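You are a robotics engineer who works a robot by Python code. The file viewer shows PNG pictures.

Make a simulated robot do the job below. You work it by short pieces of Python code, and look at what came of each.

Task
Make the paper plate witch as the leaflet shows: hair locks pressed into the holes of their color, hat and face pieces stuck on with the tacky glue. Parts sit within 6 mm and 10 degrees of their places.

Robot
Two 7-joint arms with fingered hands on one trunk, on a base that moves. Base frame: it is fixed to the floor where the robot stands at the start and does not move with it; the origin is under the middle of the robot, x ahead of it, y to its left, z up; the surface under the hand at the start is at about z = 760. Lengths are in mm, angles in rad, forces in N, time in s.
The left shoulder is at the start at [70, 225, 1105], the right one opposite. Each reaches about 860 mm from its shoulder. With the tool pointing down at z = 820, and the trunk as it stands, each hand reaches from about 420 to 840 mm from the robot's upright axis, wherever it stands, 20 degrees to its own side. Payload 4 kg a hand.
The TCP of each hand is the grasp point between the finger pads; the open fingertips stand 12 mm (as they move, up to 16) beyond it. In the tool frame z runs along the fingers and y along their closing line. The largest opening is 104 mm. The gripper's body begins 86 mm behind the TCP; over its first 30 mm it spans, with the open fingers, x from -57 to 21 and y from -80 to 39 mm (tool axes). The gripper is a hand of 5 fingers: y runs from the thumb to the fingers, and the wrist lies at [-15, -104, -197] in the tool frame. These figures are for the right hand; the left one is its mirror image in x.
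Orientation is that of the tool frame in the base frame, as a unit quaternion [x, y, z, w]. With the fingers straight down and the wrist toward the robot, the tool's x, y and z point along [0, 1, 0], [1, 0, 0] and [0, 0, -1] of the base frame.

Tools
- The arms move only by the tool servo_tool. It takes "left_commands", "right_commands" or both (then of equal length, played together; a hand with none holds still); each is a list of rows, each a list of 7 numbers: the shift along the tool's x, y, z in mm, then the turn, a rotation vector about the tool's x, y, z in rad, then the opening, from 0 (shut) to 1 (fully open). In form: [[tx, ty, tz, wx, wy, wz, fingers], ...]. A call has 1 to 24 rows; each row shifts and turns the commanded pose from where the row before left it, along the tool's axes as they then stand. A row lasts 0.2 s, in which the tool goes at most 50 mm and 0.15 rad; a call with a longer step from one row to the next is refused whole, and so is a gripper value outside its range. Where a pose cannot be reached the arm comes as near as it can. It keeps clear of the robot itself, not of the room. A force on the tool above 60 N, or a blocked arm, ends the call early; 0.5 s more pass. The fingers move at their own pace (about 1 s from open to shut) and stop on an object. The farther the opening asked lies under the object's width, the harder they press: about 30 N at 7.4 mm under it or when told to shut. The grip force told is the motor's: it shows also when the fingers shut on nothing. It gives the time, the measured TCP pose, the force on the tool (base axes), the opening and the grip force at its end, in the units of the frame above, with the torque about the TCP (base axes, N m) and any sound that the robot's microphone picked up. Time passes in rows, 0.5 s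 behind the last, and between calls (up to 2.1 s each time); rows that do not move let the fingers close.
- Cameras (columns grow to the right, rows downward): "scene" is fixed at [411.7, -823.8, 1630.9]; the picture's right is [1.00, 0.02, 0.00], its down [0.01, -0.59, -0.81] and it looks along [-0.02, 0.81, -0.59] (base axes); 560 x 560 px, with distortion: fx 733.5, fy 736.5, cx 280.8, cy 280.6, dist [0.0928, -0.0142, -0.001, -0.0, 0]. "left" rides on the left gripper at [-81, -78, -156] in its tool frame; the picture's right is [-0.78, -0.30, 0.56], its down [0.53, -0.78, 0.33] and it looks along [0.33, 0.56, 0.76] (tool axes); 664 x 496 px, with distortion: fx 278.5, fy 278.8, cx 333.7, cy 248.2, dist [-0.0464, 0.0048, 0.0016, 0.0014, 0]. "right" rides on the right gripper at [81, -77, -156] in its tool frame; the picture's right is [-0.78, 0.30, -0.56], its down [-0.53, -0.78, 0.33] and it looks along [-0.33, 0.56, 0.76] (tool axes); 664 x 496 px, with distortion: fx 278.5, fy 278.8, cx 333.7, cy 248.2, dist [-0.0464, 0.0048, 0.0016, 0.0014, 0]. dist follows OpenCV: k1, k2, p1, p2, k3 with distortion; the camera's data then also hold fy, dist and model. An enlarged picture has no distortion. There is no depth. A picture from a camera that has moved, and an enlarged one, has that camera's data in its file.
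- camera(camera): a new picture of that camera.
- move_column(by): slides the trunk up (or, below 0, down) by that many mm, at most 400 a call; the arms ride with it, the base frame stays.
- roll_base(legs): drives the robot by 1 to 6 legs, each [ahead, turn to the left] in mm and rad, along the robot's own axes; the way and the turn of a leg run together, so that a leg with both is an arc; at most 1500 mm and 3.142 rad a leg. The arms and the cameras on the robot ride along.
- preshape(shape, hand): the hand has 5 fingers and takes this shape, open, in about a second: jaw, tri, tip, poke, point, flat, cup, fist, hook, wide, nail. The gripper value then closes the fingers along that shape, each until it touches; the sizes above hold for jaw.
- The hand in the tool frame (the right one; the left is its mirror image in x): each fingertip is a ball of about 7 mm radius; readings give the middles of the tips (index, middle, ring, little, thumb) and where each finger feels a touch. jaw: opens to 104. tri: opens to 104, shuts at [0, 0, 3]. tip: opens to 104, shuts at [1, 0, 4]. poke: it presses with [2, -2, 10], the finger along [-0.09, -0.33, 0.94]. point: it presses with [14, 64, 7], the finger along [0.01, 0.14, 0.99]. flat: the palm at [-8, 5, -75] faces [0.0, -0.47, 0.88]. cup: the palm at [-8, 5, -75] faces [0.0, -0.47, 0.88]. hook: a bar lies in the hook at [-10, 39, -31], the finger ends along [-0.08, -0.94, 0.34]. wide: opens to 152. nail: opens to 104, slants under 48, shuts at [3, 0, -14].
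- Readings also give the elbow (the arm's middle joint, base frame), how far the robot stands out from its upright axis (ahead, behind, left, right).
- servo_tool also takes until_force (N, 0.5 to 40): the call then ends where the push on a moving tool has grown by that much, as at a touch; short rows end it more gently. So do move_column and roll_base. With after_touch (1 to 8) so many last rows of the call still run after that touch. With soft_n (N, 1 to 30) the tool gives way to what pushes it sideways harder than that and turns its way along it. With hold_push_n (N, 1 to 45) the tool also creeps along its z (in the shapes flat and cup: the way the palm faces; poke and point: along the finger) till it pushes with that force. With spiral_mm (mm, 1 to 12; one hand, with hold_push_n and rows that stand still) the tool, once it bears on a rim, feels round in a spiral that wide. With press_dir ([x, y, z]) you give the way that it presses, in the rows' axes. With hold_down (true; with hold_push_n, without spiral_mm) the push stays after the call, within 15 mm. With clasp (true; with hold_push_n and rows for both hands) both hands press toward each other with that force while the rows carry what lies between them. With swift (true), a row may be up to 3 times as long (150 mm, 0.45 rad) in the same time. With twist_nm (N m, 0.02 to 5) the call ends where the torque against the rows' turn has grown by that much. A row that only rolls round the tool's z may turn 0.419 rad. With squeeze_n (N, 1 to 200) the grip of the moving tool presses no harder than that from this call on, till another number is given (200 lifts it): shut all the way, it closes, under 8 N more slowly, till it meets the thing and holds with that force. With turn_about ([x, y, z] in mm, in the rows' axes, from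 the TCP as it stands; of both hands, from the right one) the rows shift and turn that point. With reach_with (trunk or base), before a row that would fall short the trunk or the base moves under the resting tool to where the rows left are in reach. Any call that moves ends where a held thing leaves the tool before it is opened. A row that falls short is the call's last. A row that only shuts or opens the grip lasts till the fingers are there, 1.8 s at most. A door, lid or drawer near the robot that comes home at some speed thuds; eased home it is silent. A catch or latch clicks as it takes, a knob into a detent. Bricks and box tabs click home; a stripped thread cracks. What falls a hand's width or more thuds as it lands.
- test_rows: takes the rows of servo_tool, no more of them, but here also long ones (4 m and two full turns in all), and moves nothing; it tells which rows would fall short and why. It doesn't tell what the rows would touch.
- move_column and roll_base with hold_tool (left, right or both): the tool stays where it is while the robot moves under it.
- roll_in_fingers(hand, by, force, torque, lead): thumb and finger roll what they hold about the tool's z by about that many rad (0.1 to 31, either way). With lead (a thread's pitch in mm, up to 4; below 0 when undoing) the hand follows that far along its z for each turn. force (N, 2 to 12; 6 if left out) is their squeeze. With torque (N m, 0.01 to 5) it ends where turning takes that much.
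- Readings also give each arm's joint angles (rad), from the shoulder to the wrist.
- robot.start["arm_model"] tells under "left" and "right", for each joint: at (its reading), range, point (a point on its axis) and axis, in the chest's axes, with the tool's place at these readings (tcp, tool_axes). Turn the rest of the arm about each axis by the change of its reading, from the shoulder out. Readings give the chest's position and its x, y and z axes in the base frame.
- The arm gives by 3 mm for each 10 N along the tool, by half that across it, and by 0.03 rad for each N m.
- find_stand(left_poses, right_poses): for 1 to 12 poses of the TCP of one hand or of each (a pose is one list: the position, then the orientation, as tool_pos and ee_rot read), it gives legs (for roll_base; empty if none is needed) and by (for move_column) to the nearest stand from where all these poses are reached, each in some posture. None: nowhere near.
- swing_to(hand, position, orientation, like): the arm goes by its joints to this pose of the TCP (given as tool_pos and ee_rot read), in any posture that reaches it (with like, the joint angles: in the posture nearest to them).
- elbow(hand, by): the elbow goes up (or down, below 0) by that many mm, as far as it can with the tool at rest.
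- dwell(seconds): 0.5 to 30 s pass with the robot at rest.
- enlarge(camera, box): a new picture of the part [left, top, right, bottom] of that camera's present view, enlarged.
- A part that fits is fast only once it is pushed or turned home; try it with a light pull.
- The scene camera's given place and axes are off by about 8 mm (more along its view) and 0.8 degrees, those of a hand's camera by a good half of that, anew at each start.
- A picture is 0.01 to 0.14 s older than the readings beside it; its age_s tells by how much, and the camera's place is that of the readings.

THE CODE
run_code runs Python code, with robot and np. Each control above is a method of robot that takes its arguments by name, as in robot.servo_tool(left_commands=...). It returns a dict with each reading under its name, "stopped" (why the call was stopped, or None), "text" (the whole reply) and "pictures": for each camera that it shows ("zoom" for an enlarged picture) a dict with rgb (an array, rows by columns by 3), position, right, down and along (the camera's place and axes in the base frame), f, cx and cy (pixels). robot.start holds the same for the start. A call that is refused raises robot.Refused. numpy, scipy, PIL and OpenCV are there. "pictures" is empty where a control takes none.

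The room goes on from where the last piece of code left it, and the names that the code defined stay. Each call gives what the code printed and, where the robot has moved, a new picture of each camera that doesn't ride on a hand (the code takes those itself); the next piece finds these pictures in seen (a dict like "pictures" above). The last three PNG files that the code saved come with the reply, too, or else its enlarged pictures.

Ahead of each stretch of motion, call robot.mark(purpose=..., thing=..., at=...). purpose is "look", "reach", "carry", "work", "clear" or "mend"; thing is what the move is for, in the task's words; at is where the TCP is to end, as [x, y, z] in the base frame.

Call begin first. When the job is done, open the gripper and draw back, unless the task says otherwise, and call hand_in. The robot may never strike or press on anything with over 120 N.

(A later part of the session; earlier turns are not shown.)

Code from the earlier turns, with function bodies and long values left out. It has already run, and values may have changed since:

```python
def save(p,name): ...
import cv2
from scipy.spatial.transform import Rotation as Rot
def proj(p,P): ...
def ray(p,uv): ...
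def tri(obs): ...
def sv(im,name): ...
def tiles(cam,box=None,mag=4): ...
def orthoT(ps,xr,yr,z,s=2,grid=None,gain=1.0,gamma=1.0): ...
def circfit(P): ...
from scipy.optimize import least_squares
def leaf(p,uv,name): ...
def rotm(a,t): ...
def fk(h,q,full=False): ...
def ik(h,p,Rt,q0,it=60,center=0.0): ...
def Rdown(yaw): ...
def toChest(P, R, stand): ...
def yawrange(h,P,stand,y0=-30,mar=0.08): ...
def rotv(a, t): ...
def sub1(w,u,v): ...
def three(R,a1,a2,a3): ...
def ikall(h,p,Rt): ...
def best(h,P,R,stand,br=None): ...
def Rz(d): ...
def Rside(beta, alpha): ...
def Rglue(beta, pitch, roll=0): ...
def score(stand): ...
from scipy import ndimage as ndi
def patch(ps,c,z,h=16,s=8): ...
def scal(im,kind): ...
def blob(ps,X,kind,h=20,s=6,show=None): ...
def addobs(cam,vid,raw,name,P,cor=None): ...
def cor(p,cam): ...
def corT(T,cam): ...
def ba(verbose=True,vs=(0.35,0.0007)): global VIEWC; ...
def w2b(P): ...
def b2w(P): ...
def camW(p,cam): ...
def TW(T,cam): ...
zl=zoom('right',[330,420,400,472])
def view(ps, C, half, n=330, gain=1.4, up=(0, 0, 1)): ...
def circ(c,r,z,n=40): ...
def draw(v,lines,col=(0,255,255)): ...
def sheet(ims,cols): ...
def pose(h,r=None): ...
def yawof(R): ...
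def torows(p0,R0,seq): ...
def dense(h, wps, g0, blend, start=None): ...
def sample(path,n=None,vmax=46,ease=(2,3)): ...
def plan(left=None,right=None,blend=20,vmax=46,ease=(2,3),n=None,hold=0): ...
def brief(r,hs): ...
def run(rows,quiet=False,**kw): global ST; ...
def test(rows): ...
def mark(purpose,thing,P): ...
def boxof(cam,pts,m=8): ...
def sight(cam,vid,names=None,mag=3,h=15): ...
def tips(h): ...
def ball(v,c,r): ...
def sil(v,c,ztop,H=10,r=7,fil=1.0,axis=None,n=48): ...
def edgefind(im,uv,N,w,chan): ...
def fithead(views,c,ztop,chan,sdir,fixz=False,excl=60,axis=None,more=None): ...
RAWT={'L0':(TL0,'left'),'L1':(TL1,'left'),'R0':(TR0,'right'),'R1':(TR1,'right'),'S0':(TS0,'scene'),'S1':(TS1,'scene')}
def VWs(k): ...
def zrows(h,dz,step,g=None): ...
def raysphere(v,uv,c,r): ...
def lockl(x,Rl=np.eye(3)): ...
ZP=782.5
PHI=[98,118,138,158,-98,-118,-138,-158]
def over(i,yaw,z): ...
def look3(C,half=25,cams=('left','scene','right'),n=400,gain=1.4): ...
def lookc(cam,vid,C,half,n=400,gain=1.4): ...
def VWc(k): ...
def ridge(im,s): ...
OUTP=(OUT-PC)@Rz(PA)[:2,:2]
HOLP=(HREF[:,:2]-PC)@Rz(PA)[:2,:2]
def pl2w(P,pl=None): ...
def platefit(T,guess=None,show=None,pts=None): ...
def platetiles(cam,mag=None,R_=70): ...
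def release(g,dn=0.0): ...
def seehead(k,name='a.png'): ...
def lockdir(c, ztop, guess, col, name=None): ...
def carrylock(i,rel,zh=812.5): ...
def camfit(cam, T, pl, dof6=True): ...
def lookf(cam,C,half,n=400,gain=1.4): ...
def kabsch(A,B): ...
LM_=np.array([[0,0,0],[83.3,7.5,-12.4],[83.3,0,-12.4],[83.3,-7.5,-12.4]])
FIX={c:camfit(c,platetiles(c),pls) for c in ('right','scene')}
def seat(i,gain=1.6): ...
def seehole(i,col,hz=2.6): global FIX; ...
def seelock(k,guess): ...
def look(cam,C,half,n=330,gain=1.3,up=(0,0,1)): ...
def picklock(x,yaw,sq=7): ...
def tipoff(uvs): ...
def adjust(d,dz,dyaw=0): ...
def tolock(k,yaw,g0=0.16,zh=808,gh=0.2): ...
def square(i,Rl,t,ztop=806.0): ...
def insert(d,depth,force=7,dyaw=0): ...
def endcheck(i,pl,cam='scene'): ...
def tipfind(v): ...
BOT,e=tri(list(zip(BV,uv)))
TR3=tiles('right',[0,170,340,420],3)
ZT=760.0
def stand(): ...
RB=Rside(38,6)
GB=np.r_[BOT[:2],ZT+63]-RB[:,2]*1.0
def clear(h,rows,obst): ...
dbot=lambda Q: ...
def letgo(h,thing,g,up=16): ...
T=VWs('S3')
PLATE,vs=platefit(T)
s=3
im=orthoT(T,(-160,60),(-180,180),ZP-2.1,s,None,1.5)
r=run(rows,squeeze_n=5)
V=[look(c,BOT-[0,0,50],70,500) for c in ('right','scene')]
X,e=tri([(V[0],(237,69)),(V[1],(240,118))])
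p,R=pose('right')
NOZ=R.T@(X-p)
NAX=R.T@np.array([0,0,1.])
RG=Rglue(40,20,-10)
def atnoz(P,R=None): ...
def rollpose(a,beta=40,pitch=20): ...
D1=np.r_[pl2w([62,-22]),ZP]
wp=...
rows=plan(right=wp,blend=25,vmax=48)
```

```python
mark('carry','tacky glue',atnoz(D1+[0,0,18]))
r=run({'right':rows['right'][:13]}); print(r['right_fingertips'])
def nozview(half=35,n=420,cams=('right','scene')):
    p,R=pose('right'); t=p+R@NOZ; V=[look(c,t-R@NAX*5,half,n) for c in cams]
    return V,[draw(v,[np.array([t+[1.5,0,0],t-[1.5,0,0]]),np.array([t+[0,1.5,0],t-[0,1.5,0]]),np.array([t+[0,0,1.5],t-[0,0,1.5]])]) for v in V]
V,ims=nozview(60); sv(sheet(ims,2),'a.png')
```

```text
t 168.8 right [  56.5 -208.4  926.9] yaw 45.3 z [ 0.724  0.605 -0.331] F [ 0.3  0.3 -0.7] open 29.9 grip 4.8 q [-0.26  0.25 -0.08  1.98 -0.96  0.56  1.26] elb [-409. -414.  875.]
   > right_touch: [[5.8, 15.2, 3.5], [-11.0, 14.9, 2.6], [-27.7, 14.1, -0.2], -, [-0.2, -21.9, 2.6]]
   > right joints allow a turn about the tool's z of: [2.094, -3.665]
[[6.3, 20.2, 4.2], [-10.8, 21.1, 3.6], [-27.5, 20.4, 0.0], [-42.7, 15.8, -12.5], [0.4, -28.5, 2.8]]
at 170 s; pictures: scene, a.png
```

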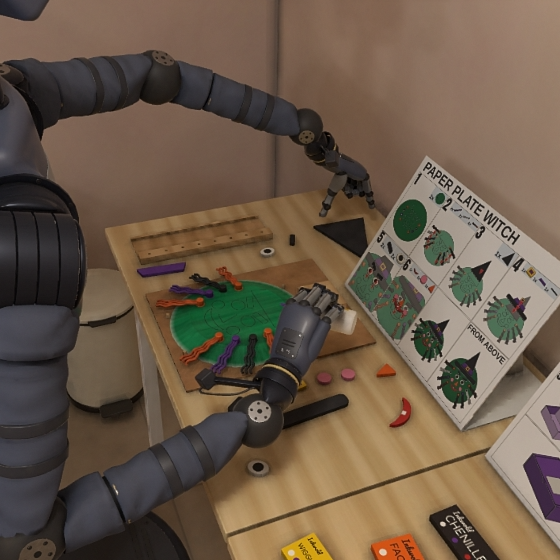

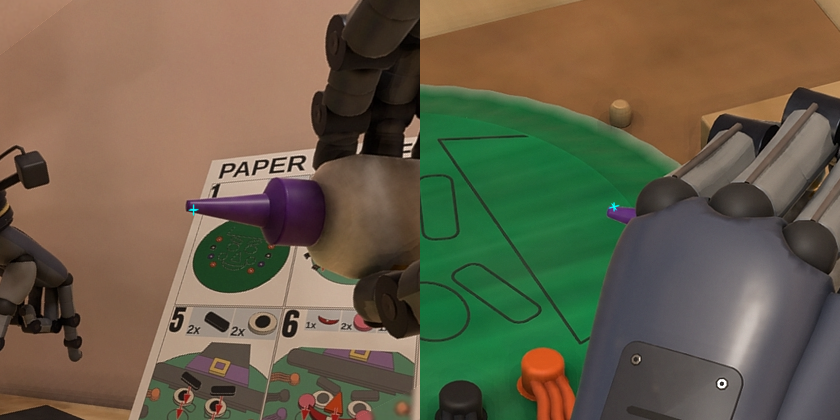

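```python
r=run({'right':rows['right'][13:]}); print(r['right_fingertips'])
V,ims=nozview(35,500); sv(sheet(ims,2),'a.png'); save(robot.camera(camera='right')['pictures']['right'],'b.png')
```

```text
t 174.9 right [ 76.6   2.1 848.5] yaw 133.2 z [ 0.724  0.598 -0.345] F [ 0.1 -0.7 -1. ] open 29.2 grip 5.2 q [ 0.41  0.28 -0.82  1.7  -1.92  0.8   0.86] elb [-204. -409.  903.]
   > right_touch: [[6.7, 14.9, 3.3], [-10.9, 15.0, 2.6], [-27.8, 14.3, -0.2], -, [0.4, -22.1, 3.0]]
   > right joints allow a turn about the tool's z of: [1.571, -3.142]
[[6.3, 20.2, 4.2], [-10.8, 21.1, 3.6], [-28.0, 21.5, -0.3], [-42.7, 15.8, -12.5], [0.6, -28.3, 2.6]]
at 177 s; pictures: scene, a.png, b.png
```

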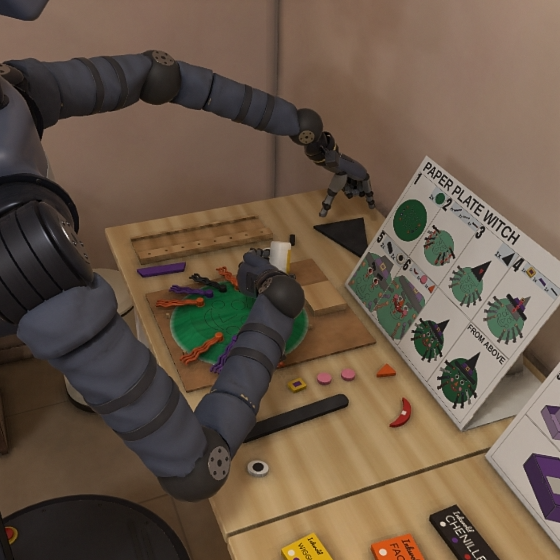

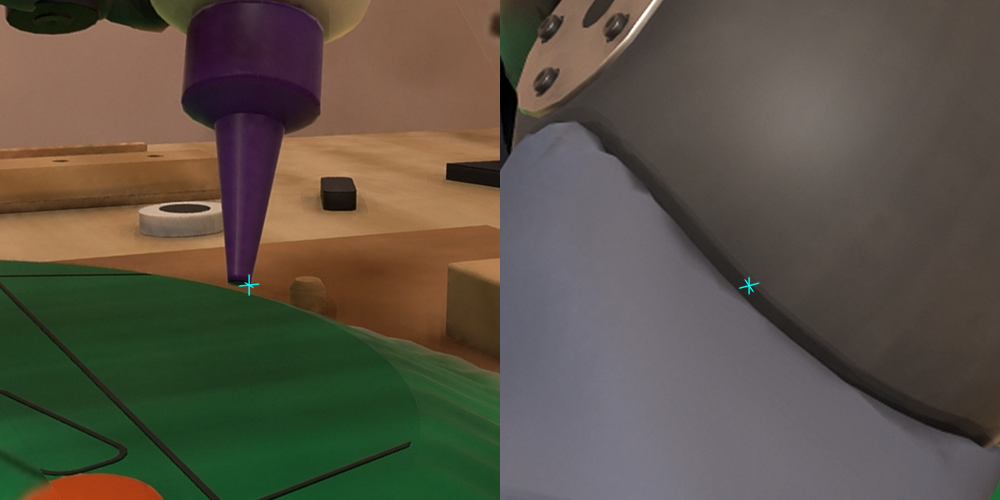

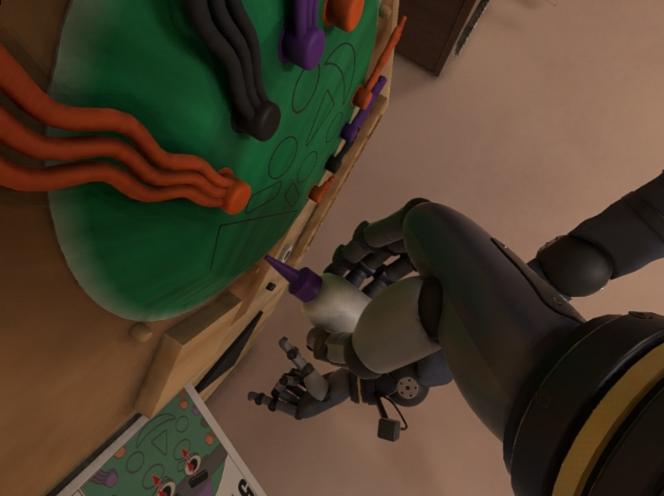

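```python
p,R=pose('right'); t=p+R@NOZ; X,e=tri([(V[0],(239,283))]*1+[(dict(V[0],position=t+np.cross(V[0]['along'],[0,0,1])*300,right=V[0]['along'],down=V[0]['down'],along=-np.cross(V[0]['along'],[0,0,1])/np.linalg.norm(np.cross(V[0]['along'],[0,0,1]))),(250,250))]) if False else (V[0]['position']+ray(V[0],(239,283))[0]*np.linalg.norm(t-V[0]['position']),0)
NOZ=R.T@(X-p); print(NOZ)
mark('work','tacky glue',atnoz(D1+[0,0,3]))
r=run(plan(right=[(atnoz(D1+[0,0,3]),RG,0)],vmax=10))
V0,ims0=nozview(20,500,('right',))
r=run({'right':[[0,0,0,0,0,0,0]]*3},squeeze_n=14)
V,ims=nozview(20,500,('right',)); sv(sheet([V0[0]['rgb'],V[0]['rgb']],2),'a.png')
```

```text
[56.36604589 -1.48378187 -6.12447145]
t 177.4 right [ 76.6   2.7 835.1] yaw 133.4 z [ 0.721  0.605 -0.337] F [ 0.4 -0.6 -1. ] open 29.2 grip 5.1 q [ 0.4   0.27 -0.82  1.66 -1.88  0.78  0.79] elb [-208. -408.  901.]
   > right_touch: [[5.8, 15.3, 3.0], [-11.1, 15.2, 4.4], [-28.3, 15.1, -0.3], -, [-0.1, -22.4, 3.4]]
   > right joints allow a turn about the tool's z of: [1.396, -2.967]
t 178.8 right [ 76.8   2.9 834.9] yaw 133.4 z [ 0.721  0.605 -0.337] F [-0.4 -0.4 -0.8] open 28.6 grip 13.7 q [ 0.4   0.27 -0.82  1.66 -1.88  0.78  0.79] elb [-207. -406.  901.]
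   > left_mean force: [-0.09, 0.42, -0.06]
   > right_mean force: [0.22, 0.35, -0.84]
   > right_touch: [[5.3, 15.6, 3.2], [-11.2, 15.8, 3.1], [-26.9, 15.2, 1.0], -, [-0.5, -21.4, 3.7]]
   > right joints allow a turn about the tool's z of: [1.396, -2.967]
at 179 s; pictures: scene, a.png
```

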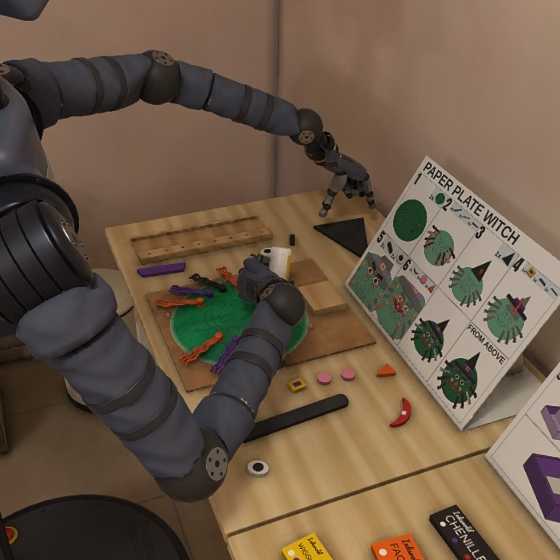

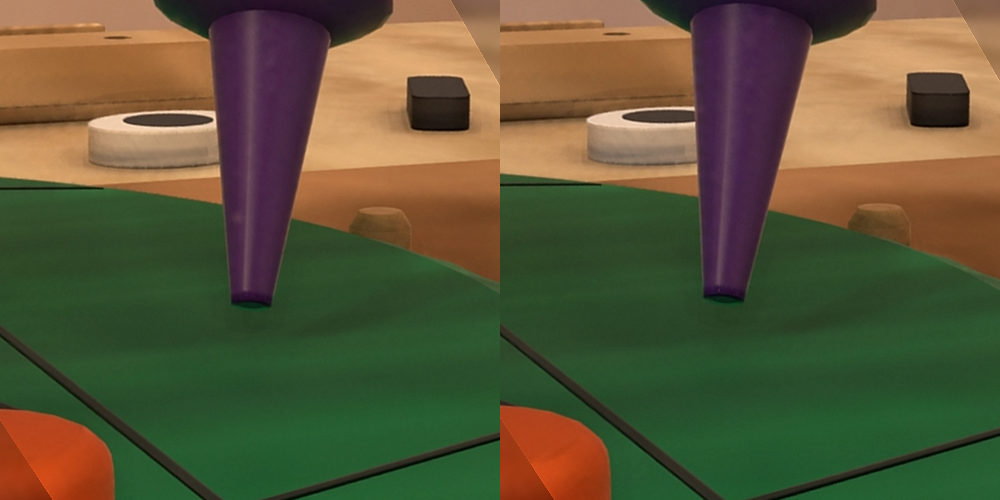

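```python
V0,_=nozview(20,500,('right',))
r=run({'right':[[0,0,0,0,0,0,0]]*3},squeeze_n=24)
r=run({'right':[[0,0,0,0,0,0,0]]*1},squeeze_n=6)
V,ims=nozview(20,500,('right',)); sv(sheet([V0[0]['rgb'],V[0]['rgb']],2),'a.png')
```

```text
t 182.4 right [ 76.8   2.9 834.8] yaw 133.4 z [ 0.721  0.605 -0.337] F [ 0.8  0.2 -0.4] open 25.1 grip 24.2 q [ 0.4   0.27 -0.82  1.66 -1.88  0.78  0.79] elb [-207. -406.  901.]
   > left_mean force: [-0.1, 0.07, -0.09]
   > right_mean force: [0.06, 0.13, -0.96]
   > right_touch: [[4.6, 15.7, 2.4], [-10.0, 15.4, 3.2], [-26.9, 15.3, 0.8], -, [0.4, -20.9, 2.4]]
   > right joints allow a turn about the tool's z of: [1.396, -2.967]
t 183.2 right [ 76.8   2.9 834.8] yaw 133.4 z [ 0.721  0.605 -0.337] F [ 0.3  0.5 -1.4] open 25.7 grip 8.9 q [ 0.4   0.27 -0.82  1.66 -1.88  0.78  0.79] elb [-207. -406.  901.]
   > left_mean force: [-0.15, -0.15, 0.22]
   > right_mean force: [0.17, 0.12, -0.81]
   > right_touch: [[4.4, 14.6, 3.0], [-10.7, 15.0, 2.7], [-26.1, 15.3, 1.1], -, [-1.0, -21.9, 3.5]]
   > right joints allow a turn about the tool's z of: [1.396, -2.967]
at 184 s; pictures: scene, a.png
```

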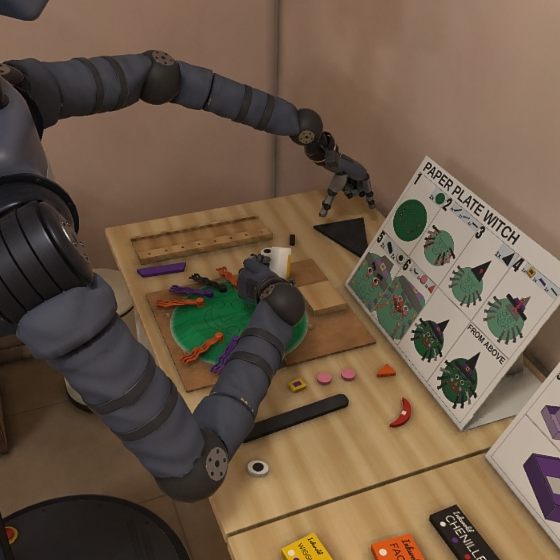

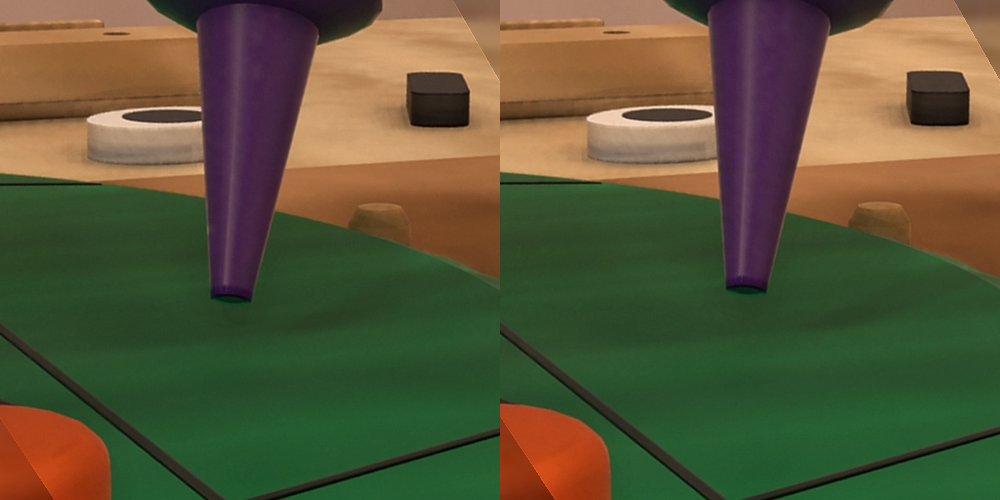

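```python
p,R=pose('right'); C=p+R@np.array([-25,-2,3])
V=[look(c,C,45,500,1.5) for c in ('scene','right','left')]; sv(sheet([np.ascontiguousarray(np.rot90(v['rgb'],2)) for v in V],3),'a.png')
v=view(VWs('R0'),(44.5,-373.7,775),25,500,1.6); v2=view(TW(TR3,'right'),(44.5,-373.7,775),25,500,1.6); v3=view([camW(zl,'right')],(44.5,-373.7,785),25,500,1.6); sv(sheet([v['rgb'],v3['rgb']],2),'b.png')
```

```text
at 187 s; pictures: a.png, b.png
```

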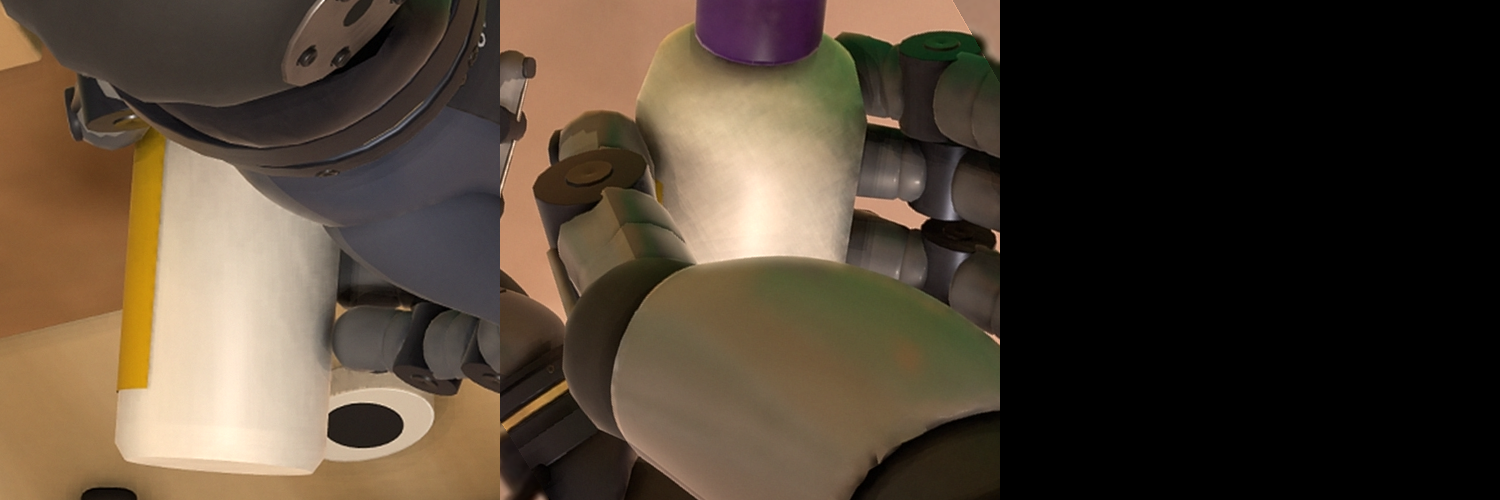

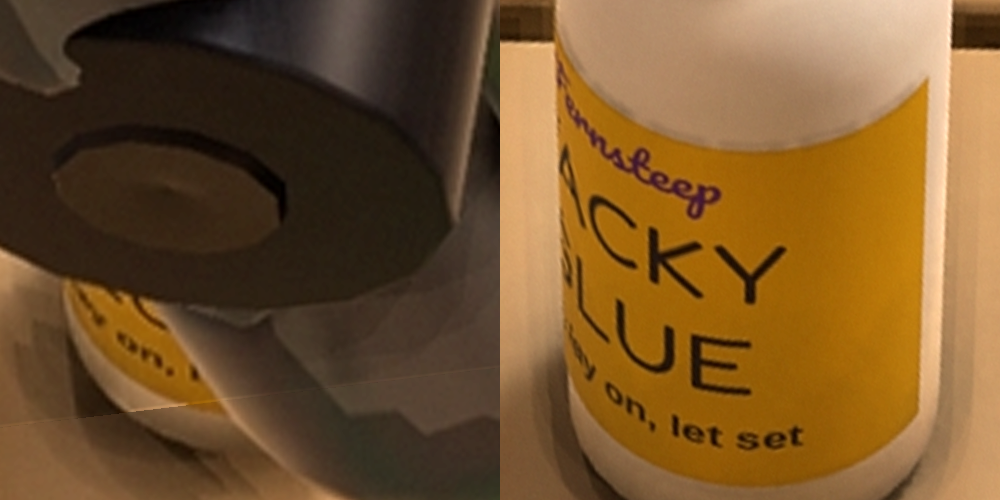

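```python
r=run({'right':zrows('right',-8,1.3)},until_force=1.5,squeeze_n=10)
V0,_=nozview(20,500,('right',)); p,R=pose('right'); print('tip',(p+R@NOZ).round(1)); sv(V0[0]['rgb'],'a.png')
```

```text
STOPPED stopped in row 6 (right hand): the force on the tool changed by as much as was asked; the commanded pose now lies on the row's line, as far along as the tool got
t 190.4 right [ 75.7   3.7 831.5] yaw 133.4 z [ 0.721  0.604 -0.339] F [0.2 1.  0.3] open 27.6 grip 10.4 q [ 0.39  0.27 -0.82  1.65 -1.87  0.77  0.78] elb [-210. -407.  899.]
   > right_touch: [[4.8, 14.1, 2.9], [-10.0, 14.9, 2.9], [-28.1, 13.7, 1.2], -, [0.2, -22.3, 4.1]]
   > right joints allow a turn about the tool's z of: [1.571, -2.967]
   > stopped in row 6 (right hand): the force on the tool changed by as much as was asked; the commanded pose now lies on the row's line, as far along as the tool got
tip [ 64.3 -20.8 781.6]
at 191 s; pictures: scene, a.png
```

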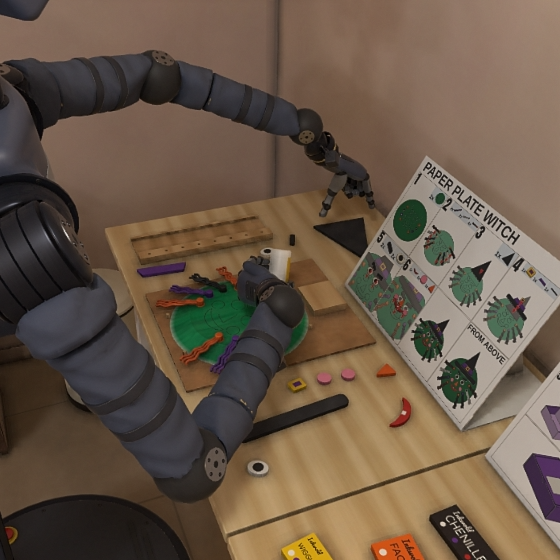

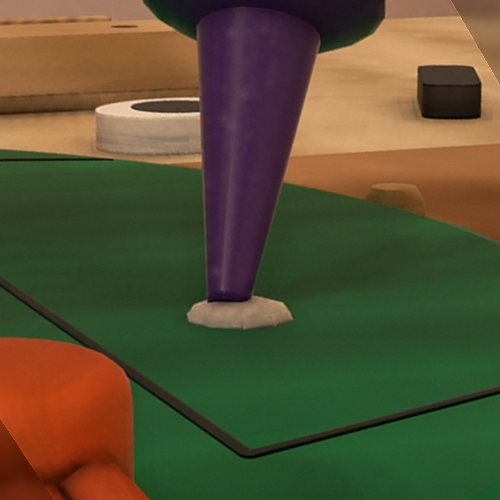

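```python
ZN=-0.9   # nozzle reading minus true height at a touch
def dab(P,z,first=False,up=10):
    # from wherever the nozzle is (a little above), to a light touch at P, and up again
    p,R=pose('right'); t=p+R@NOZ; T=np.r_[P,z+ZN]
    mark('work','tacky glue',atnoz(T))
    hi=max(t[2],z+up); wps=([(p+[0,0,hi-t[2]],RG,0)] if hi-t[2]>2 else [])+[(atnoz(np.r_[P,hi]),RG,0),(atnoz(T+[0,0,6]),RG,0)]
    r=run(plan(right=wps,blend=5,vmax=30,ease=(1,1.5)),quiet=True)
    p,R=pose('right'); d=R.T@np.array([0,0,1.]); h=(p+R@NOZ)[2]-T[2]; n=int(np.ceil((h+5)/2))
    rows=[[*map(float,-d*2),0,0,0,0]]*n+[[0,0,0,0,0,0,0],[*map(float,d*up),0,0,0,0]]
    r=run({'right':rows},quiet=True,until_force=1.5,after_touch=2,squeeze_n=10); p,R=pose('right')
    print('dab',np.round(P,1),'tip now',(p+R@NOZ).round(1),[l for l in r['text'].split('\n') if 'a touch' in l or 'heard' in l]); return r
dab(pl2w([80,0]),ZP); dab(pl2w([62,22]),ZP)
v=look('right',(68,0,785),45,600); sv(v['rgb'],'a.png')
PARK=np.array([70,-330,905.])
mark('clear','tacky glue',PARK)
p,R=pose('right'); rows=plan(right=[(p+[0,-20,55],RG,0),(PARK,RG,0)],blend=20); test(rows)
r=run(rows)
v=look('scene',(60,0,783),70,600); sv(v['rgb'],'b.png')
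```

```text
dab [82.2  0.5] tip now [8.050e+01 1.000e-01 7.893e+02] ['a touch in row 5; it went on from row 7']
dab [64.  22.3] tip now [ 66.2  20.7 789. ] ['a touch in row 6; it went on from row 8']
test: every row is in reach
right fingertips at the last pose, as now bent (base frame): [[517.0, -5.0, 897.0], [516.0, 2.0, 914.0], [514.0, 4.0, 929.0], [514.0, -2.0, 949.0], [558.0, -23.0, 910.0]]
t 201.0 right [  68.5 -329.1  908.1] yaw 133.1 z [ 0.724  0.6   -0.34 ] F [-0.5  0.4 -1. ] open 26.2 grip 9.9 q [ 0.12  0.92 -0.22  1.79 -1.1   1.15  0.35] elb [-305. -594.  994.]
   > right_touch: [[5.7, 14.0, 3.8], [-10.9, 14.5, 2.8], [-27.4, 14.6, 1.2], -, [-0.8, -21.8, 3.2]]
   > right joints allow a turn about the tool's z of: [5.411, -2.094]
at 201 s; pictures: scene, a.png, b.png
```

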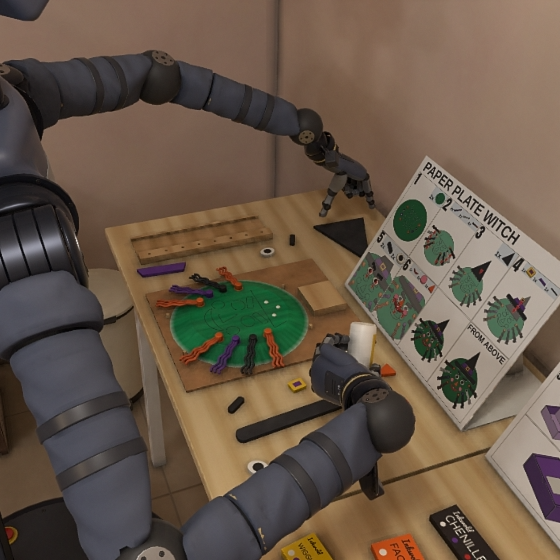

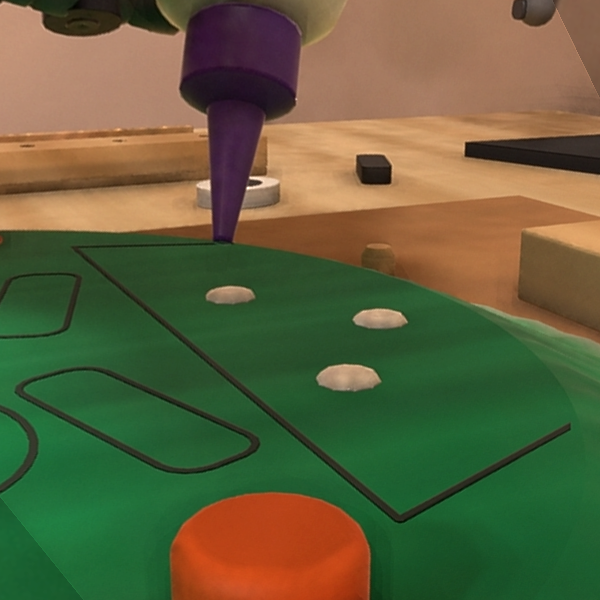

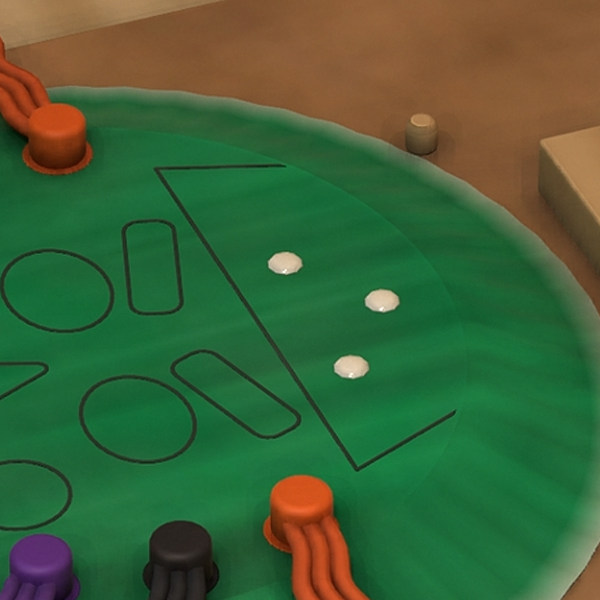

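```python
from scipy.spatial import cKDTree
from scipy.sparse.csgraph import connected_components
tr=cKDTree(OUTP); n,lab=connected_components(tr.sparse_distance_matrix(tr,1.0)>0)
for i in range(n):
    Q=OUTP[lab==i]
    if len(Q)>40:
        c=(Q.max(0)+Q.min(0))/2; rc=cv2.minAreaRect(Q.astype(np.float32)); print(len(Q),'u',Q[:,0].min().round(1),Q[:,0].max().round(1),'v',Q[:,1].min().round(1),Q[:,1].max().round(1),np.round(rc[0],1),np.round(rc[1],1),round(rc[2],1))
def resample(P,d=1.0):
    P=np.array(P,float); a=np.sum(P[:,0]*np.roll(P[:,1],-1)-P[:,1]*np.roll(P[:,0],-1))
    if a<0: P=P[::-1]
    Q=np.vstack([P,P[:1]]); s=np.r_[0,np.cumsum(np.linalg.norm(np.diff(Q,axis=0),axis=1))]; t=np.arange(d/2,s[-1],d)
    return np.c_[np.interp(t,s,Q[:,0]),np.interp(t,s,Q[:,1])]
def rrect(a,b,r):
    return np.vstack([[(sx*(a/2-r)+r*np.cos(t),sy*(b/2-r)+r*np.sin(t)) for t in np.radians(np.linspace(k*90,k*90+90,8))] for k,(sx,sy) in enumerate([(1,1),(-1,1),(-1,-1),(1,-1)])])
def ell(a,b): t=np.linspace(0,2*np.pi,80,endpoint=False); return np.c_[a/2*np.cos(t),b/2*np.sin(t)]
TH=7.0
def silpts(v,M,x,Rp=None):
    # M outline (piece frame); x=(u,v,ztop,yaw): silhouette points in 3D and image normals
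    Rp=Rz(x[3]) if Rp is None else Rp; t=np.roll(M,-1,0)-np.roll(M,1,0); N=np.c_[t[:,1],-t[:,0],0*t[:,0]]; N/=np.linalg.norm(N,axis=1)[:,None]
    P=np.c_[M,0*M[:,0]]@Rp.T+x[:3]; N=N@Rp.T; to=v['position']-P; to/=np.linalg.norm(to,axis=1)[:,None]; fc=(to*N).sum(1)
    P=P-Rp[:,2]*TH*(fc>0)[:,None]; uv=proj(v,P); T2=proj(v,P+np.cross([0,0,1.],N))-uv; n2=np.c_[T2[:,1],-T2[:,0]]; n2/=np.linalg.norm(n2,axis=1)[:,None]
    n2*=np.sign(((proj(v,P+N)-uv)*n2).sum(1))[:,None]; return P,uv,n2
def fitpiece(views,M,x0,fixz=True,tilt=False,ws=(4,2,1),mask=None,zs=None):
    x=np.r_[np.array(x0,float),0,0][:6]; rot=lambda x:Rot.from_euler('ZYX',x[3:6],degrees=True).as_matrix()
    labs=[cv2.GaussianBlur(cv2.cvtColor(v['rgb'],cv2.COLOR_RGB2LAB).astype(np.float32),(0,0),1.0) for v in views]
    for w in ws:
        A=[];b=[]
        for v,L in zip(views,labs):
            P,uv,N=silpts(v,M,x,rot(x)); sc=v['f']/np.linalg.norm(x[:3]-v['position']); s=np.arange(-w*sc,w*sc+.01,.5); Q=uv[:,None]+s[None,:,None]*N[:,None]
            pr=np.stack([ndi.map_coordinates(L[...,c],[Q[...,1],Q[...,0]],order=1,mode='nearest') for c in range(3)],-1)*[1,2,2]
            g=np.linalg.norm(np.gradient(pr,axis=1),axis=2); k=g.argmax(1); st=g.max(1); H,W=L.shape[:2]
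            ok=(st>1.0)&(k>0)&(k<len(s)-1)&(uv.min(1)>3)&(uv[:,0]<W-3)&(uv[:,1]<H-3)&(pr[...,0].min(1)>1)
            if mask is not None: ok&=mask(v,P)
            D=P-x[:3]; Rp=rot(x); dirs=[np.tile(e,(len(P),1)) for e in np.eye(3)]+[np.cross(a,D)*np.radians(1) for a in ([0,0,1.],Rz(x[3])[:,1],Rp[:,0])]
            J=np.stack([((proj(v,P+d)-uv)*N).sum(1) for d in dirs],1)/sc; A.append(J[ok]); b.append(s[k][ok]/sc)
        A=np.vstack(A); b=np.concatenate(b); pri=np.diag([.01,.01,(zs if zs is not None else 300. if fixz else .02),.02,*[.15 if tilt else 300.]*2])
        o=least_squares(lambda d:np.r_[A@d-b,pri@d],np.zeros(6),loss='cauchy',f_scale=max(0.2,w/5)); x=x+o.x; e=np.abs(A@o.x-b)
    return x,round(float((e<0.35).sum()/len(M)/len(views)),2)
def outline(M,x,dz=0):
    x=np.r_[x,0,0][:6]; Rp=Rot.from_euler('ZYX',x[3:6],degrees=True).as_matrix(); Q=np.vstack([M,M[:1]]); return np.c_[Q,np.full(len(Q),dz)]@Rp.T+x[:3]
def showfit(v,M,x): return draw(v,[outline(M,x)])
MOD={'hat':resample([(112.7,0),(-56.3,62),(-56.3,-62)],2)}
v=look('left',(330,205,767),110,800,1.5); x,q=fitpiece([v],MOD['hat'],(333,203,767,-92.5),ws=(8,4,2,1)); print(x.round(1),q); XH=x; sv(showfit(v,MOD['hat'],x),'a.png')
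print(fitpiece([view(VWc('R1'),(330,205,767),110,800)],MOD['hat'],x[:4]))
```

```text
1232 u 45.4 74.7 v -61.9 62.1 [60.   0.1] [124.   29.2] 89.9
429 u 20.4 41.5 v 7.7 44.3 [31. 26.] [36.2 12.2] 71.9
442 u 20.5 41.5 v -44.1 -7.5 [ 31.  -25.9] [12.2 36.3] 18.3
420 u -5.8 20.0 v 9.6 42.4 [ 7. 26.] [25.7 31.4] 17.2
437 u -5.7 19.9 v -42.2 -9.6 [  7.  -25.8] [25.5 31.6] 14.8
522 u -38.4 -5.0 v -13.3 13.5 [-25.3   4.3] [34.8 24.9] 21.4
355 u -40.3 -15.5 v 28.5 53.3 [-27.9  41. ] [23.9 23.9] 45.1
359 u -40.3 -15.5 v -53.1 -28.5 [-27.9 -40.8] [23.9 23.9] 45.1
777 u -66.2 -42.7 v -33.7 34.1 [-54.4   0.2] [67.8 23.5] 90.0
[332.7 201.  767.  -92.9  -0.   -0. ] 0.71
(array([ 3.33097506e+02,  2.02341800e+02,  7.66999893e+02, -9.28004004e+01,
        4.85356473e-05,  3.93696918e-05]), 0.99)
at 204 s; pictures: a.png
```

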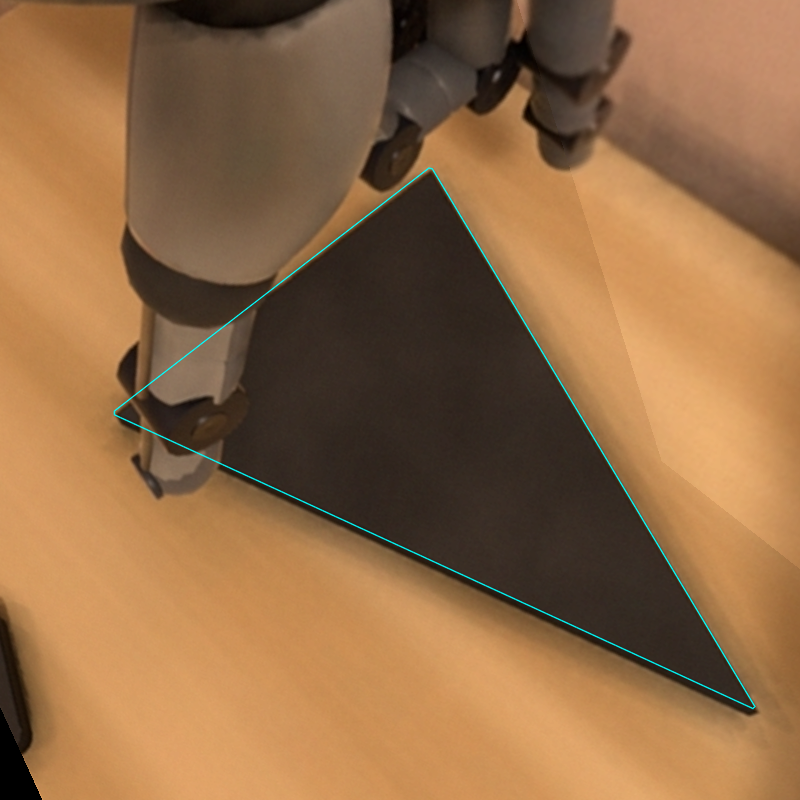

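```python
gh=np.r_[XH[:2]+1.5*np.array([np.cos(np.radians(XH[3])),np.sin(np.radians(XH[3]))]),771]; yh=XH[3]+90
tgt=np.r_[pl2w([102.4+1.5,0]),805]
rows=plan(left=[(gh,Rdown(yh),1.0),(gh+[0,0,70],Rdown(yh),1.0),(tgt+[0,0,35],Rdown(90.7),1.0,90.7-yh),(tgt-[0,0,12],Rdown(90.7),1.0)],blend=0); test(rows)
for y in (60,75,90): print(y,[best('left',tgt,Rdown(y),stand(),[b]) for b in (0,1)])
```

```text
test: every row is in reach
left fingertips at the last pose, as now bent (base frame): [[415.0, 355.0, 791.0], [431.0, 296.0, 841.0], [417.0, 287.0, 849.0], [408.0, 281.0, 856.0], [461.0, 249.0, 792.0]]
60 [(np.float64(0.43), 0, 110, array([ 1.5 ,  0.24, -2.08,  1.61,  1.08, -1.57,  2.56]), array([393., 287., -32.])), (np.float64(0.43), 1, 110, array([ 1.5 ,  0.24, -2.08,  1.61, -2.06,  1.57, -0.58]), array([393., 287., -32.]))]
75 [(np.float64(0.31), 0, 105, array([ 1.44,  0.21, -1.99,  1.49,  1.17, -1.69,  2.69]), array([392., 276., -51.])), (np.float64(0.42), 1, 115, array([ 1.54,  0.16, -2.14,  1.49, -1.84,  1.58, -0.41]), array([398., 260., -21.]))]
90 [(np.float64(0.19), 0, 100, array([ 1.38,  0.18, -1.9 ,  1.36,  1.24, -1.79,  2.82]), array([390., 267., -69.])), (np.float64(0.38), 1, 115, array([ 1.52,  0.12, -2.13,  1.36, -1.69,  1.63, -0.29]), array([399., 246., -26.]))]
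at 206 s; pictures: scene
```

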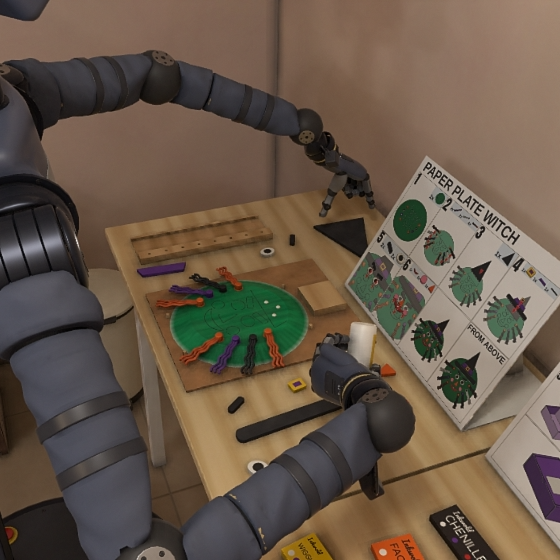

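```python
def grab(h,P,R2,g,zs,sq,back=0.4,thing='',pre=None,close=None):
    # P: xy of the TCP; zs: TCP height at which the tips should meet the surface
    p,R=pose(h); mark('reach',thing,np.r_[P[:2],zs])
    if p[2]>zs+22 or np.linalg.norm(p[:2]-P[:2])>6:
        run(plan(**{h:(pre or [])+[(np.r_[P[:2],zs+14],R2,g)]},vmax=30,blend=8,ease=(1.5,2.5)),quiet=True); p,R=pose(h)
    seq=[(np.r_[P[:2],z],R2,g) for z in [zs+9,zs+5.5]+list(np.arange(zs+3,zs-5.1,-1.6)) if z<p[2]-1]
    rows=torows(p,R,seq)+[[0,0,-back,0,0,0,g],[0,0,0,0,0,0,0]]
    r=run({h:rows},until_force=1.5,after_touch=2,squeeze_n=sq); f=np.array(r[h+'_fingertips']); print(f[[0,4]].tolist()); return r
r=grab('left',gh,Rdown(yh),1.0,771.5,7,thing='hat')
v=look('left',(330,205,767),110,700,1.5); x,q=fitpiece([v],MOD['hat'],XH[:4]); print(x.round(1),q); sv(showfit(v,MOD['hat'],x),'a.png')
v=look('scene',(300,205,767),50,500,1.5); sv(v['rgb'],'b.png')
```

```text
t 209.9 left [332.6 201.8 770.2] yaw -2.8 z [-0.001  0.002 -1.   ] F [-0.3  0.4  3.7] open 80.4 grip 0.1 q [ 1.28  0.43 -1.85  0.57  1.67 -0.48  0.16] elb [ -52.  237. 1097.]
   > left_mean force: [-0.55, 0.07, 1.95]
   > left_touch: [[-2.3, 54.3, 9.1], -, -, -, [-2.9, -53.5, 10.0]]
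   > right_mean force: [-0.16, -0.36, -0.69]
   > right_touch: [[6.8, 13.6, 3.6], [-11.9, 15.2, 3.0], [-27.5, 15.3, 0.7], -, [-1.1, -21.8, 3.5]]
   > left joints allow a turn about the tool's z of: [0.0, 0.0]
   > a touch in row 9; it went on from row 10
[[0.8, 49.9, 3.1], [-0.2, -49.7, 2.7]]
[333.2 202.1 767.  -92.9  -0.   -0. ] 0.61
at 210 s; pictures: scene, a.png, b.png
```

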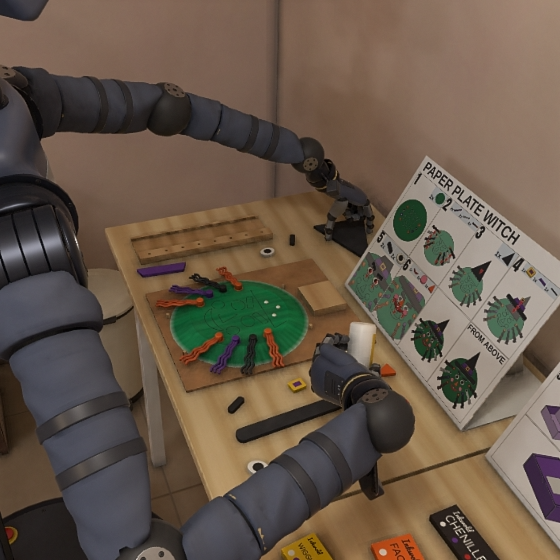

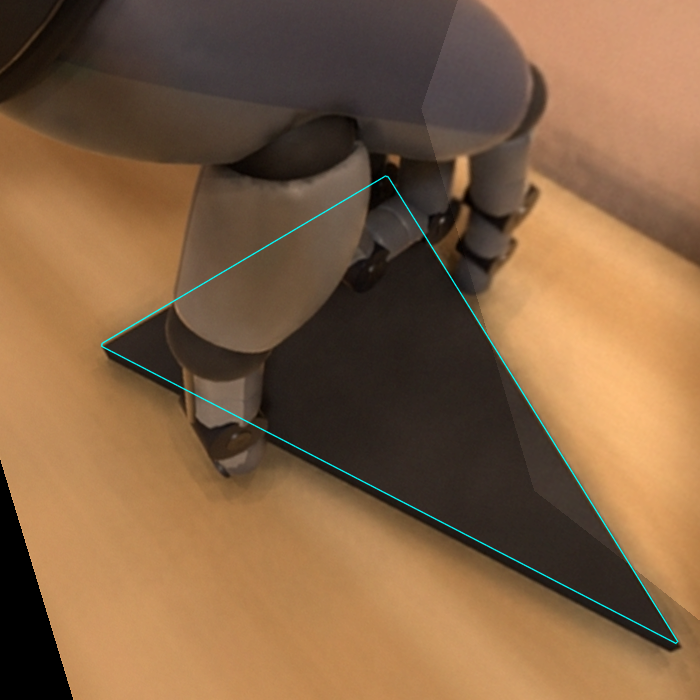

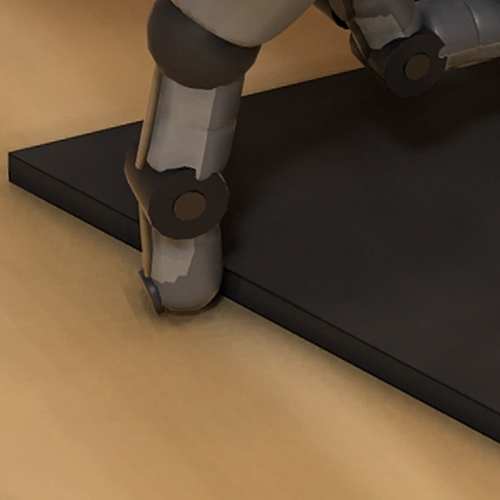

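```python
r=run({'left':[[0,0,-1.2,0,0,0,0],[0,0,0,0,0,0,0],[0,0,0,0,0,0,0]]}); print(r['left_fingertips'])
```

```text
t 211.1 left [333.  201.3 771.3] yaw -2.8 z [ 0.001  0.003 -1.   ] F [0.1 0.5 0.8] open 74.4 grip 6.9 q [ 1.28  0.44 -1.86  0.58  1.66 -0.48  0.17] elb [ -56.  238. 1098.]
   > left_mean force: [-0.08, 0.23, 1.71]
   > left_touch: [[0.8, 43.0, 5.0], -, -, -, [0.9, -41.8, 4.2]]
   > right_mean force: [-0.1, -0.06, -0.68]
   > right_touch: [[6.4, 14.0, 3.6], [-11.4, 15.2, 2.5], [-27.8, 15.2, 0.8], -, [0.5, -22.5, 3.1]]
   > left joints allow a turn about the tool's z of: [0.0, 0.0]
[[-0.3, 46.6, 4.2], [9.0, -3.7, -53.1], [25.1, -7.4, -61.3], [36.2, -7.1, -67.0], [0.5, -44.8, 3.1]]
at 211 s; pictures: scene
```

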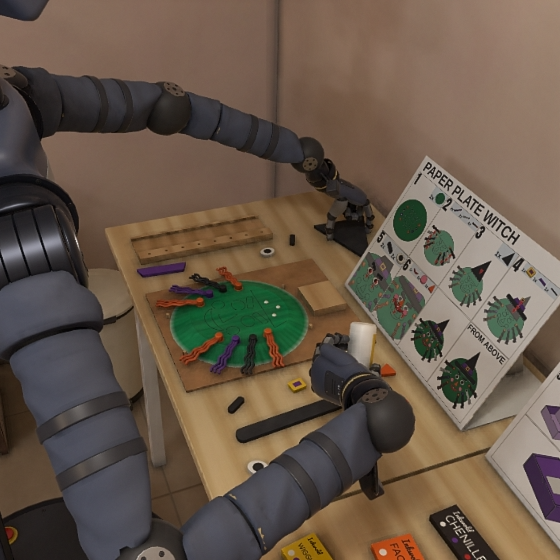

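```python
mark('carry','hat',tgt)
p,R=pose('left'); r=run(plan(left=[(p+[0,0,16],R,0),(p+[-25,0,45],R,0)],vmax=16,blend=8,ease=(3,1.5))); print(r['left_fingertips'])
p2,R2=pose('left'); x0=np.r_[p2+R2@R.T@(x[:3]-p),x[3]]
V=[look('left',x0[:3],110,700,1.5),look('scene',x0[:3],110,700,1.5)]
x,q=fitpiece(V,MOD['hat'],x0,False,True); print(x0.round(1),x.round(1),q); sv(sheet([showfit(v,MOD['hat'],x) for v in V],2),'a.png')
```

```text
t 212.8 left [308.3 202.3 813.4] yaw -3.0 z [-0.002 -0.004 -1.   ] F [-0.9  0.2  0.2] open 76.7 grip 7.5 q [ 1.43  0.61 -1.97  0.95  1.44 -0.51  0.5 ] elb [ -71.  293. 1148.]
   > left_touch: [[1.1, 42.1, 4.2], -, -, -, [2.4, -39.7, 3.4]]
   > right_touch: [[5.5, 13.8, 2.6], [-10.9, 14.6, 2.6], [-27.0, 15.4, 0.9], -, [0.4, -22.4, 3.3]]
   > left joints allow a turn about the tool's z of: [0.0, -1.396]
[[-0.3, 46.6, 4.2], [8.6, -3.2, -58.8], [24.6, -4.9, -64.5], [36.5, -5.5, -69.8], [0.5, -44.8, 3.1]]
[308.5 203.1 809.1 -92.9] [ 3.082e+02  2.040e+02  8.109e+02 -9.320e+01 -4.000e-01  1.100e+00] 0.55
at 213 s; pictures: scene, a.png
```

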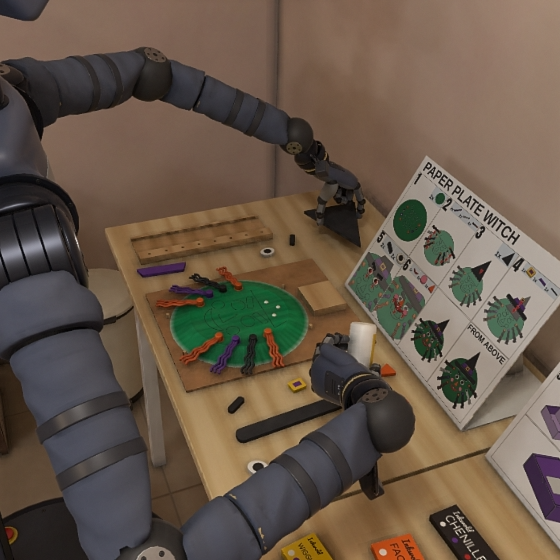

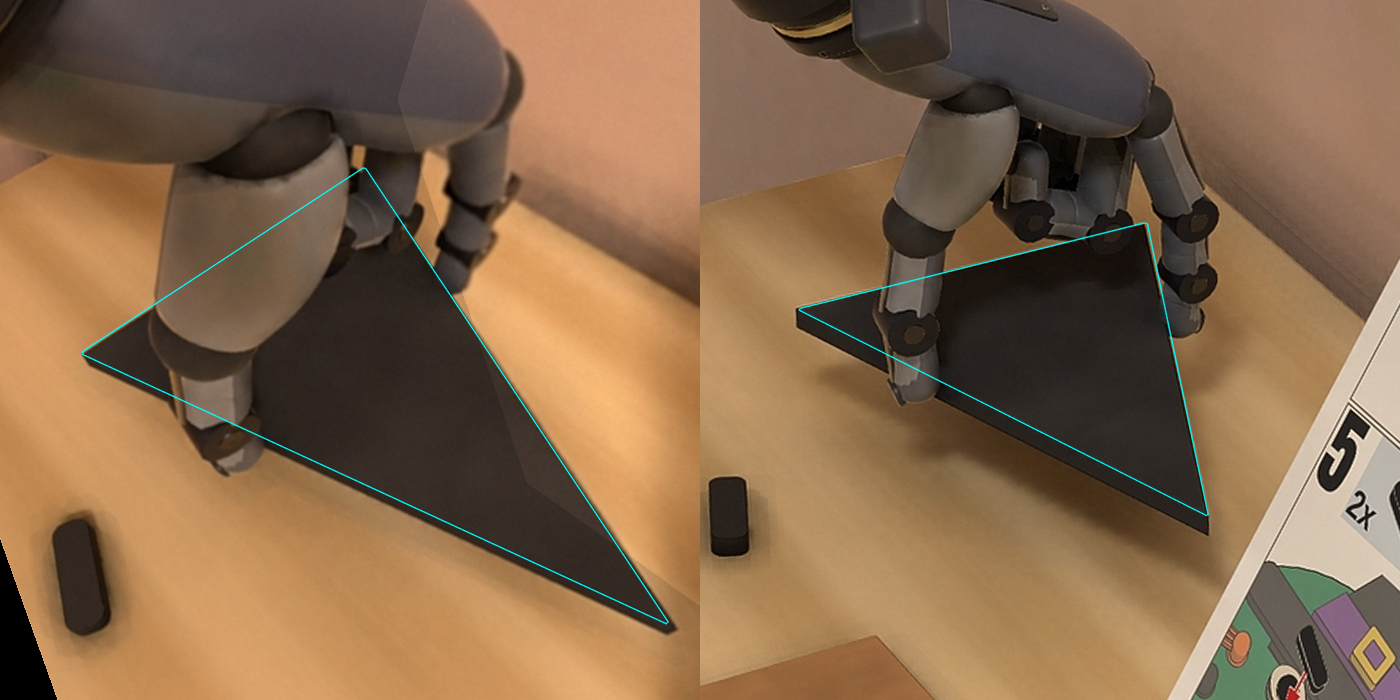

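```python
def inhand(h,x):
    p,R=pose(h); x=np.r_[x,0,0][:6]; return R.T@(x[:3]-p),R.T@Rot.from_euler('ZYX',x[3:6],degrees=True).as_matrix()
def toolfor(ih,P,yaw,level=True):
    # tool pose that puts the held piece's top centre at P with this heading
    o,Rr=ih; R=Rz(yaw)@Rr.T
    if not level: R=Rdown(yawof(R))
    return np.array(P,float)-R@o,R
TG={'hat':([102.4,0],0,ZP+TH)}
def target(n,pl): return np.r_[pl2w(TG[n][0],pl),TG[n][2]],TG[n][1]+pl[2]
def predict(h,ih):
    p,R=pose(h); return np.r_[p+R@ih[0],Rot.from_matrix(R@ih[1]).as_euler('ZYX',degrees=True)]
np.set_printoptions(suppress=True)
IH=inhand('left',x); P,yw=target('hat',PLATE); pt,Rt=toolfor(IH,P+[0,0,9],yw,False)
rows=plan(left=[((150,190,842),Rdown(8),0),(pt+[0,15,38],Rt,0,yawof(Rt)-8),(pt,Rt,0)],blend=22,hold=1); print(len(rows['left'])); test(rows)
r=run(rows); print(r['left_fingertips'])
def seepiece(h,n,M,half,ih=None,cams=None,gain=1.5,px=600):
    global FIX,PLATE
    pl,vs=platefit(platetiles('scene')); print('plate',pl.round(2),vs)
    if vs>0.15: PLATE=pl
    cams=cams or [h,'scene']; FIX={'scene':lambda p:p}
    for c in cams:
        if c!='scene': FIX[c]=camfit(c,platetiles(c),PLATE)
    x0=predict(h,ih or IH); V=[lookf(c,x0[:3],half,px,gain) for c in cams]
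    x,q=fitpiece(V,M,x0,False,True,zs=0.3); P,yw=target(n,PLATE)
    print('pred',x0.round(1),'fit',x.round(1),q,'target',P.round(1),round(yw,1))
    sv(sheet([np.array(draw(dict(v,rgb=showfit(v,M,x)),[outline(M,np.r_[P,yw],-TH)],(255,0,255))) for v in V],len(V)),'a.png'); return x,V
x,V=seepiece('left','hat',MOD['hat'],115,px=700)
```

```text
18
test: every row is in reach
left fingertips at the last pose, as now bent (base frame): [[418.0, 347.0, 798.0], [430.0, 298.0, 861.0], [416.0, 289.0, 867.0], [407.0, 284.0, 872.0], [456.0, 263.0, 799.0]]
t 216.8 left [105.4   0.7 800.8] yaw 91.0 z [ 0.     0.002 -1.   ] F [-0.3 -0.7  0. ] open 75.5 grip 6.6 q [ 1.3   0.2  -1.8   1.34  1.15 -1.86  2.8 ] elb [ -32.  163. 1101.]
   > left_touch: [[2.4, 42.0, 4.5], -, -, -, [1.0, -39.9, 5.2]]
   > right_touch: [[5.3, 14.5, 3.0], [-10.7, 15.5, 3.3], [-26.6, 14.9, 0.9], -, [0.5, -21.9, 3.2]]
   > left joints allow a turn about the tool's z of: [2.443, -0.349]
[[-0.3, 46.6, 4.2], [8.6, -3.2, -58.8], [24.6, -4.9, -64.5], [37.1, -4.8, -70.2], [-1.4, -44.6, 2.7]]
plate [ 2.06 -0.81  0.72] 0.94
left plate seen at offset [-0.63 -0.04 -0.02 -0.83] vis 0.33
pred [103.7   0.5 798.3   0.8  -0.2   1.3] fit [102.9   2.4 795.3   0.4  -1.9   3. ] 0.51 target [104.5   0.5 789.5] 0.7
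at 217 s; pictures: scene, a.png
```

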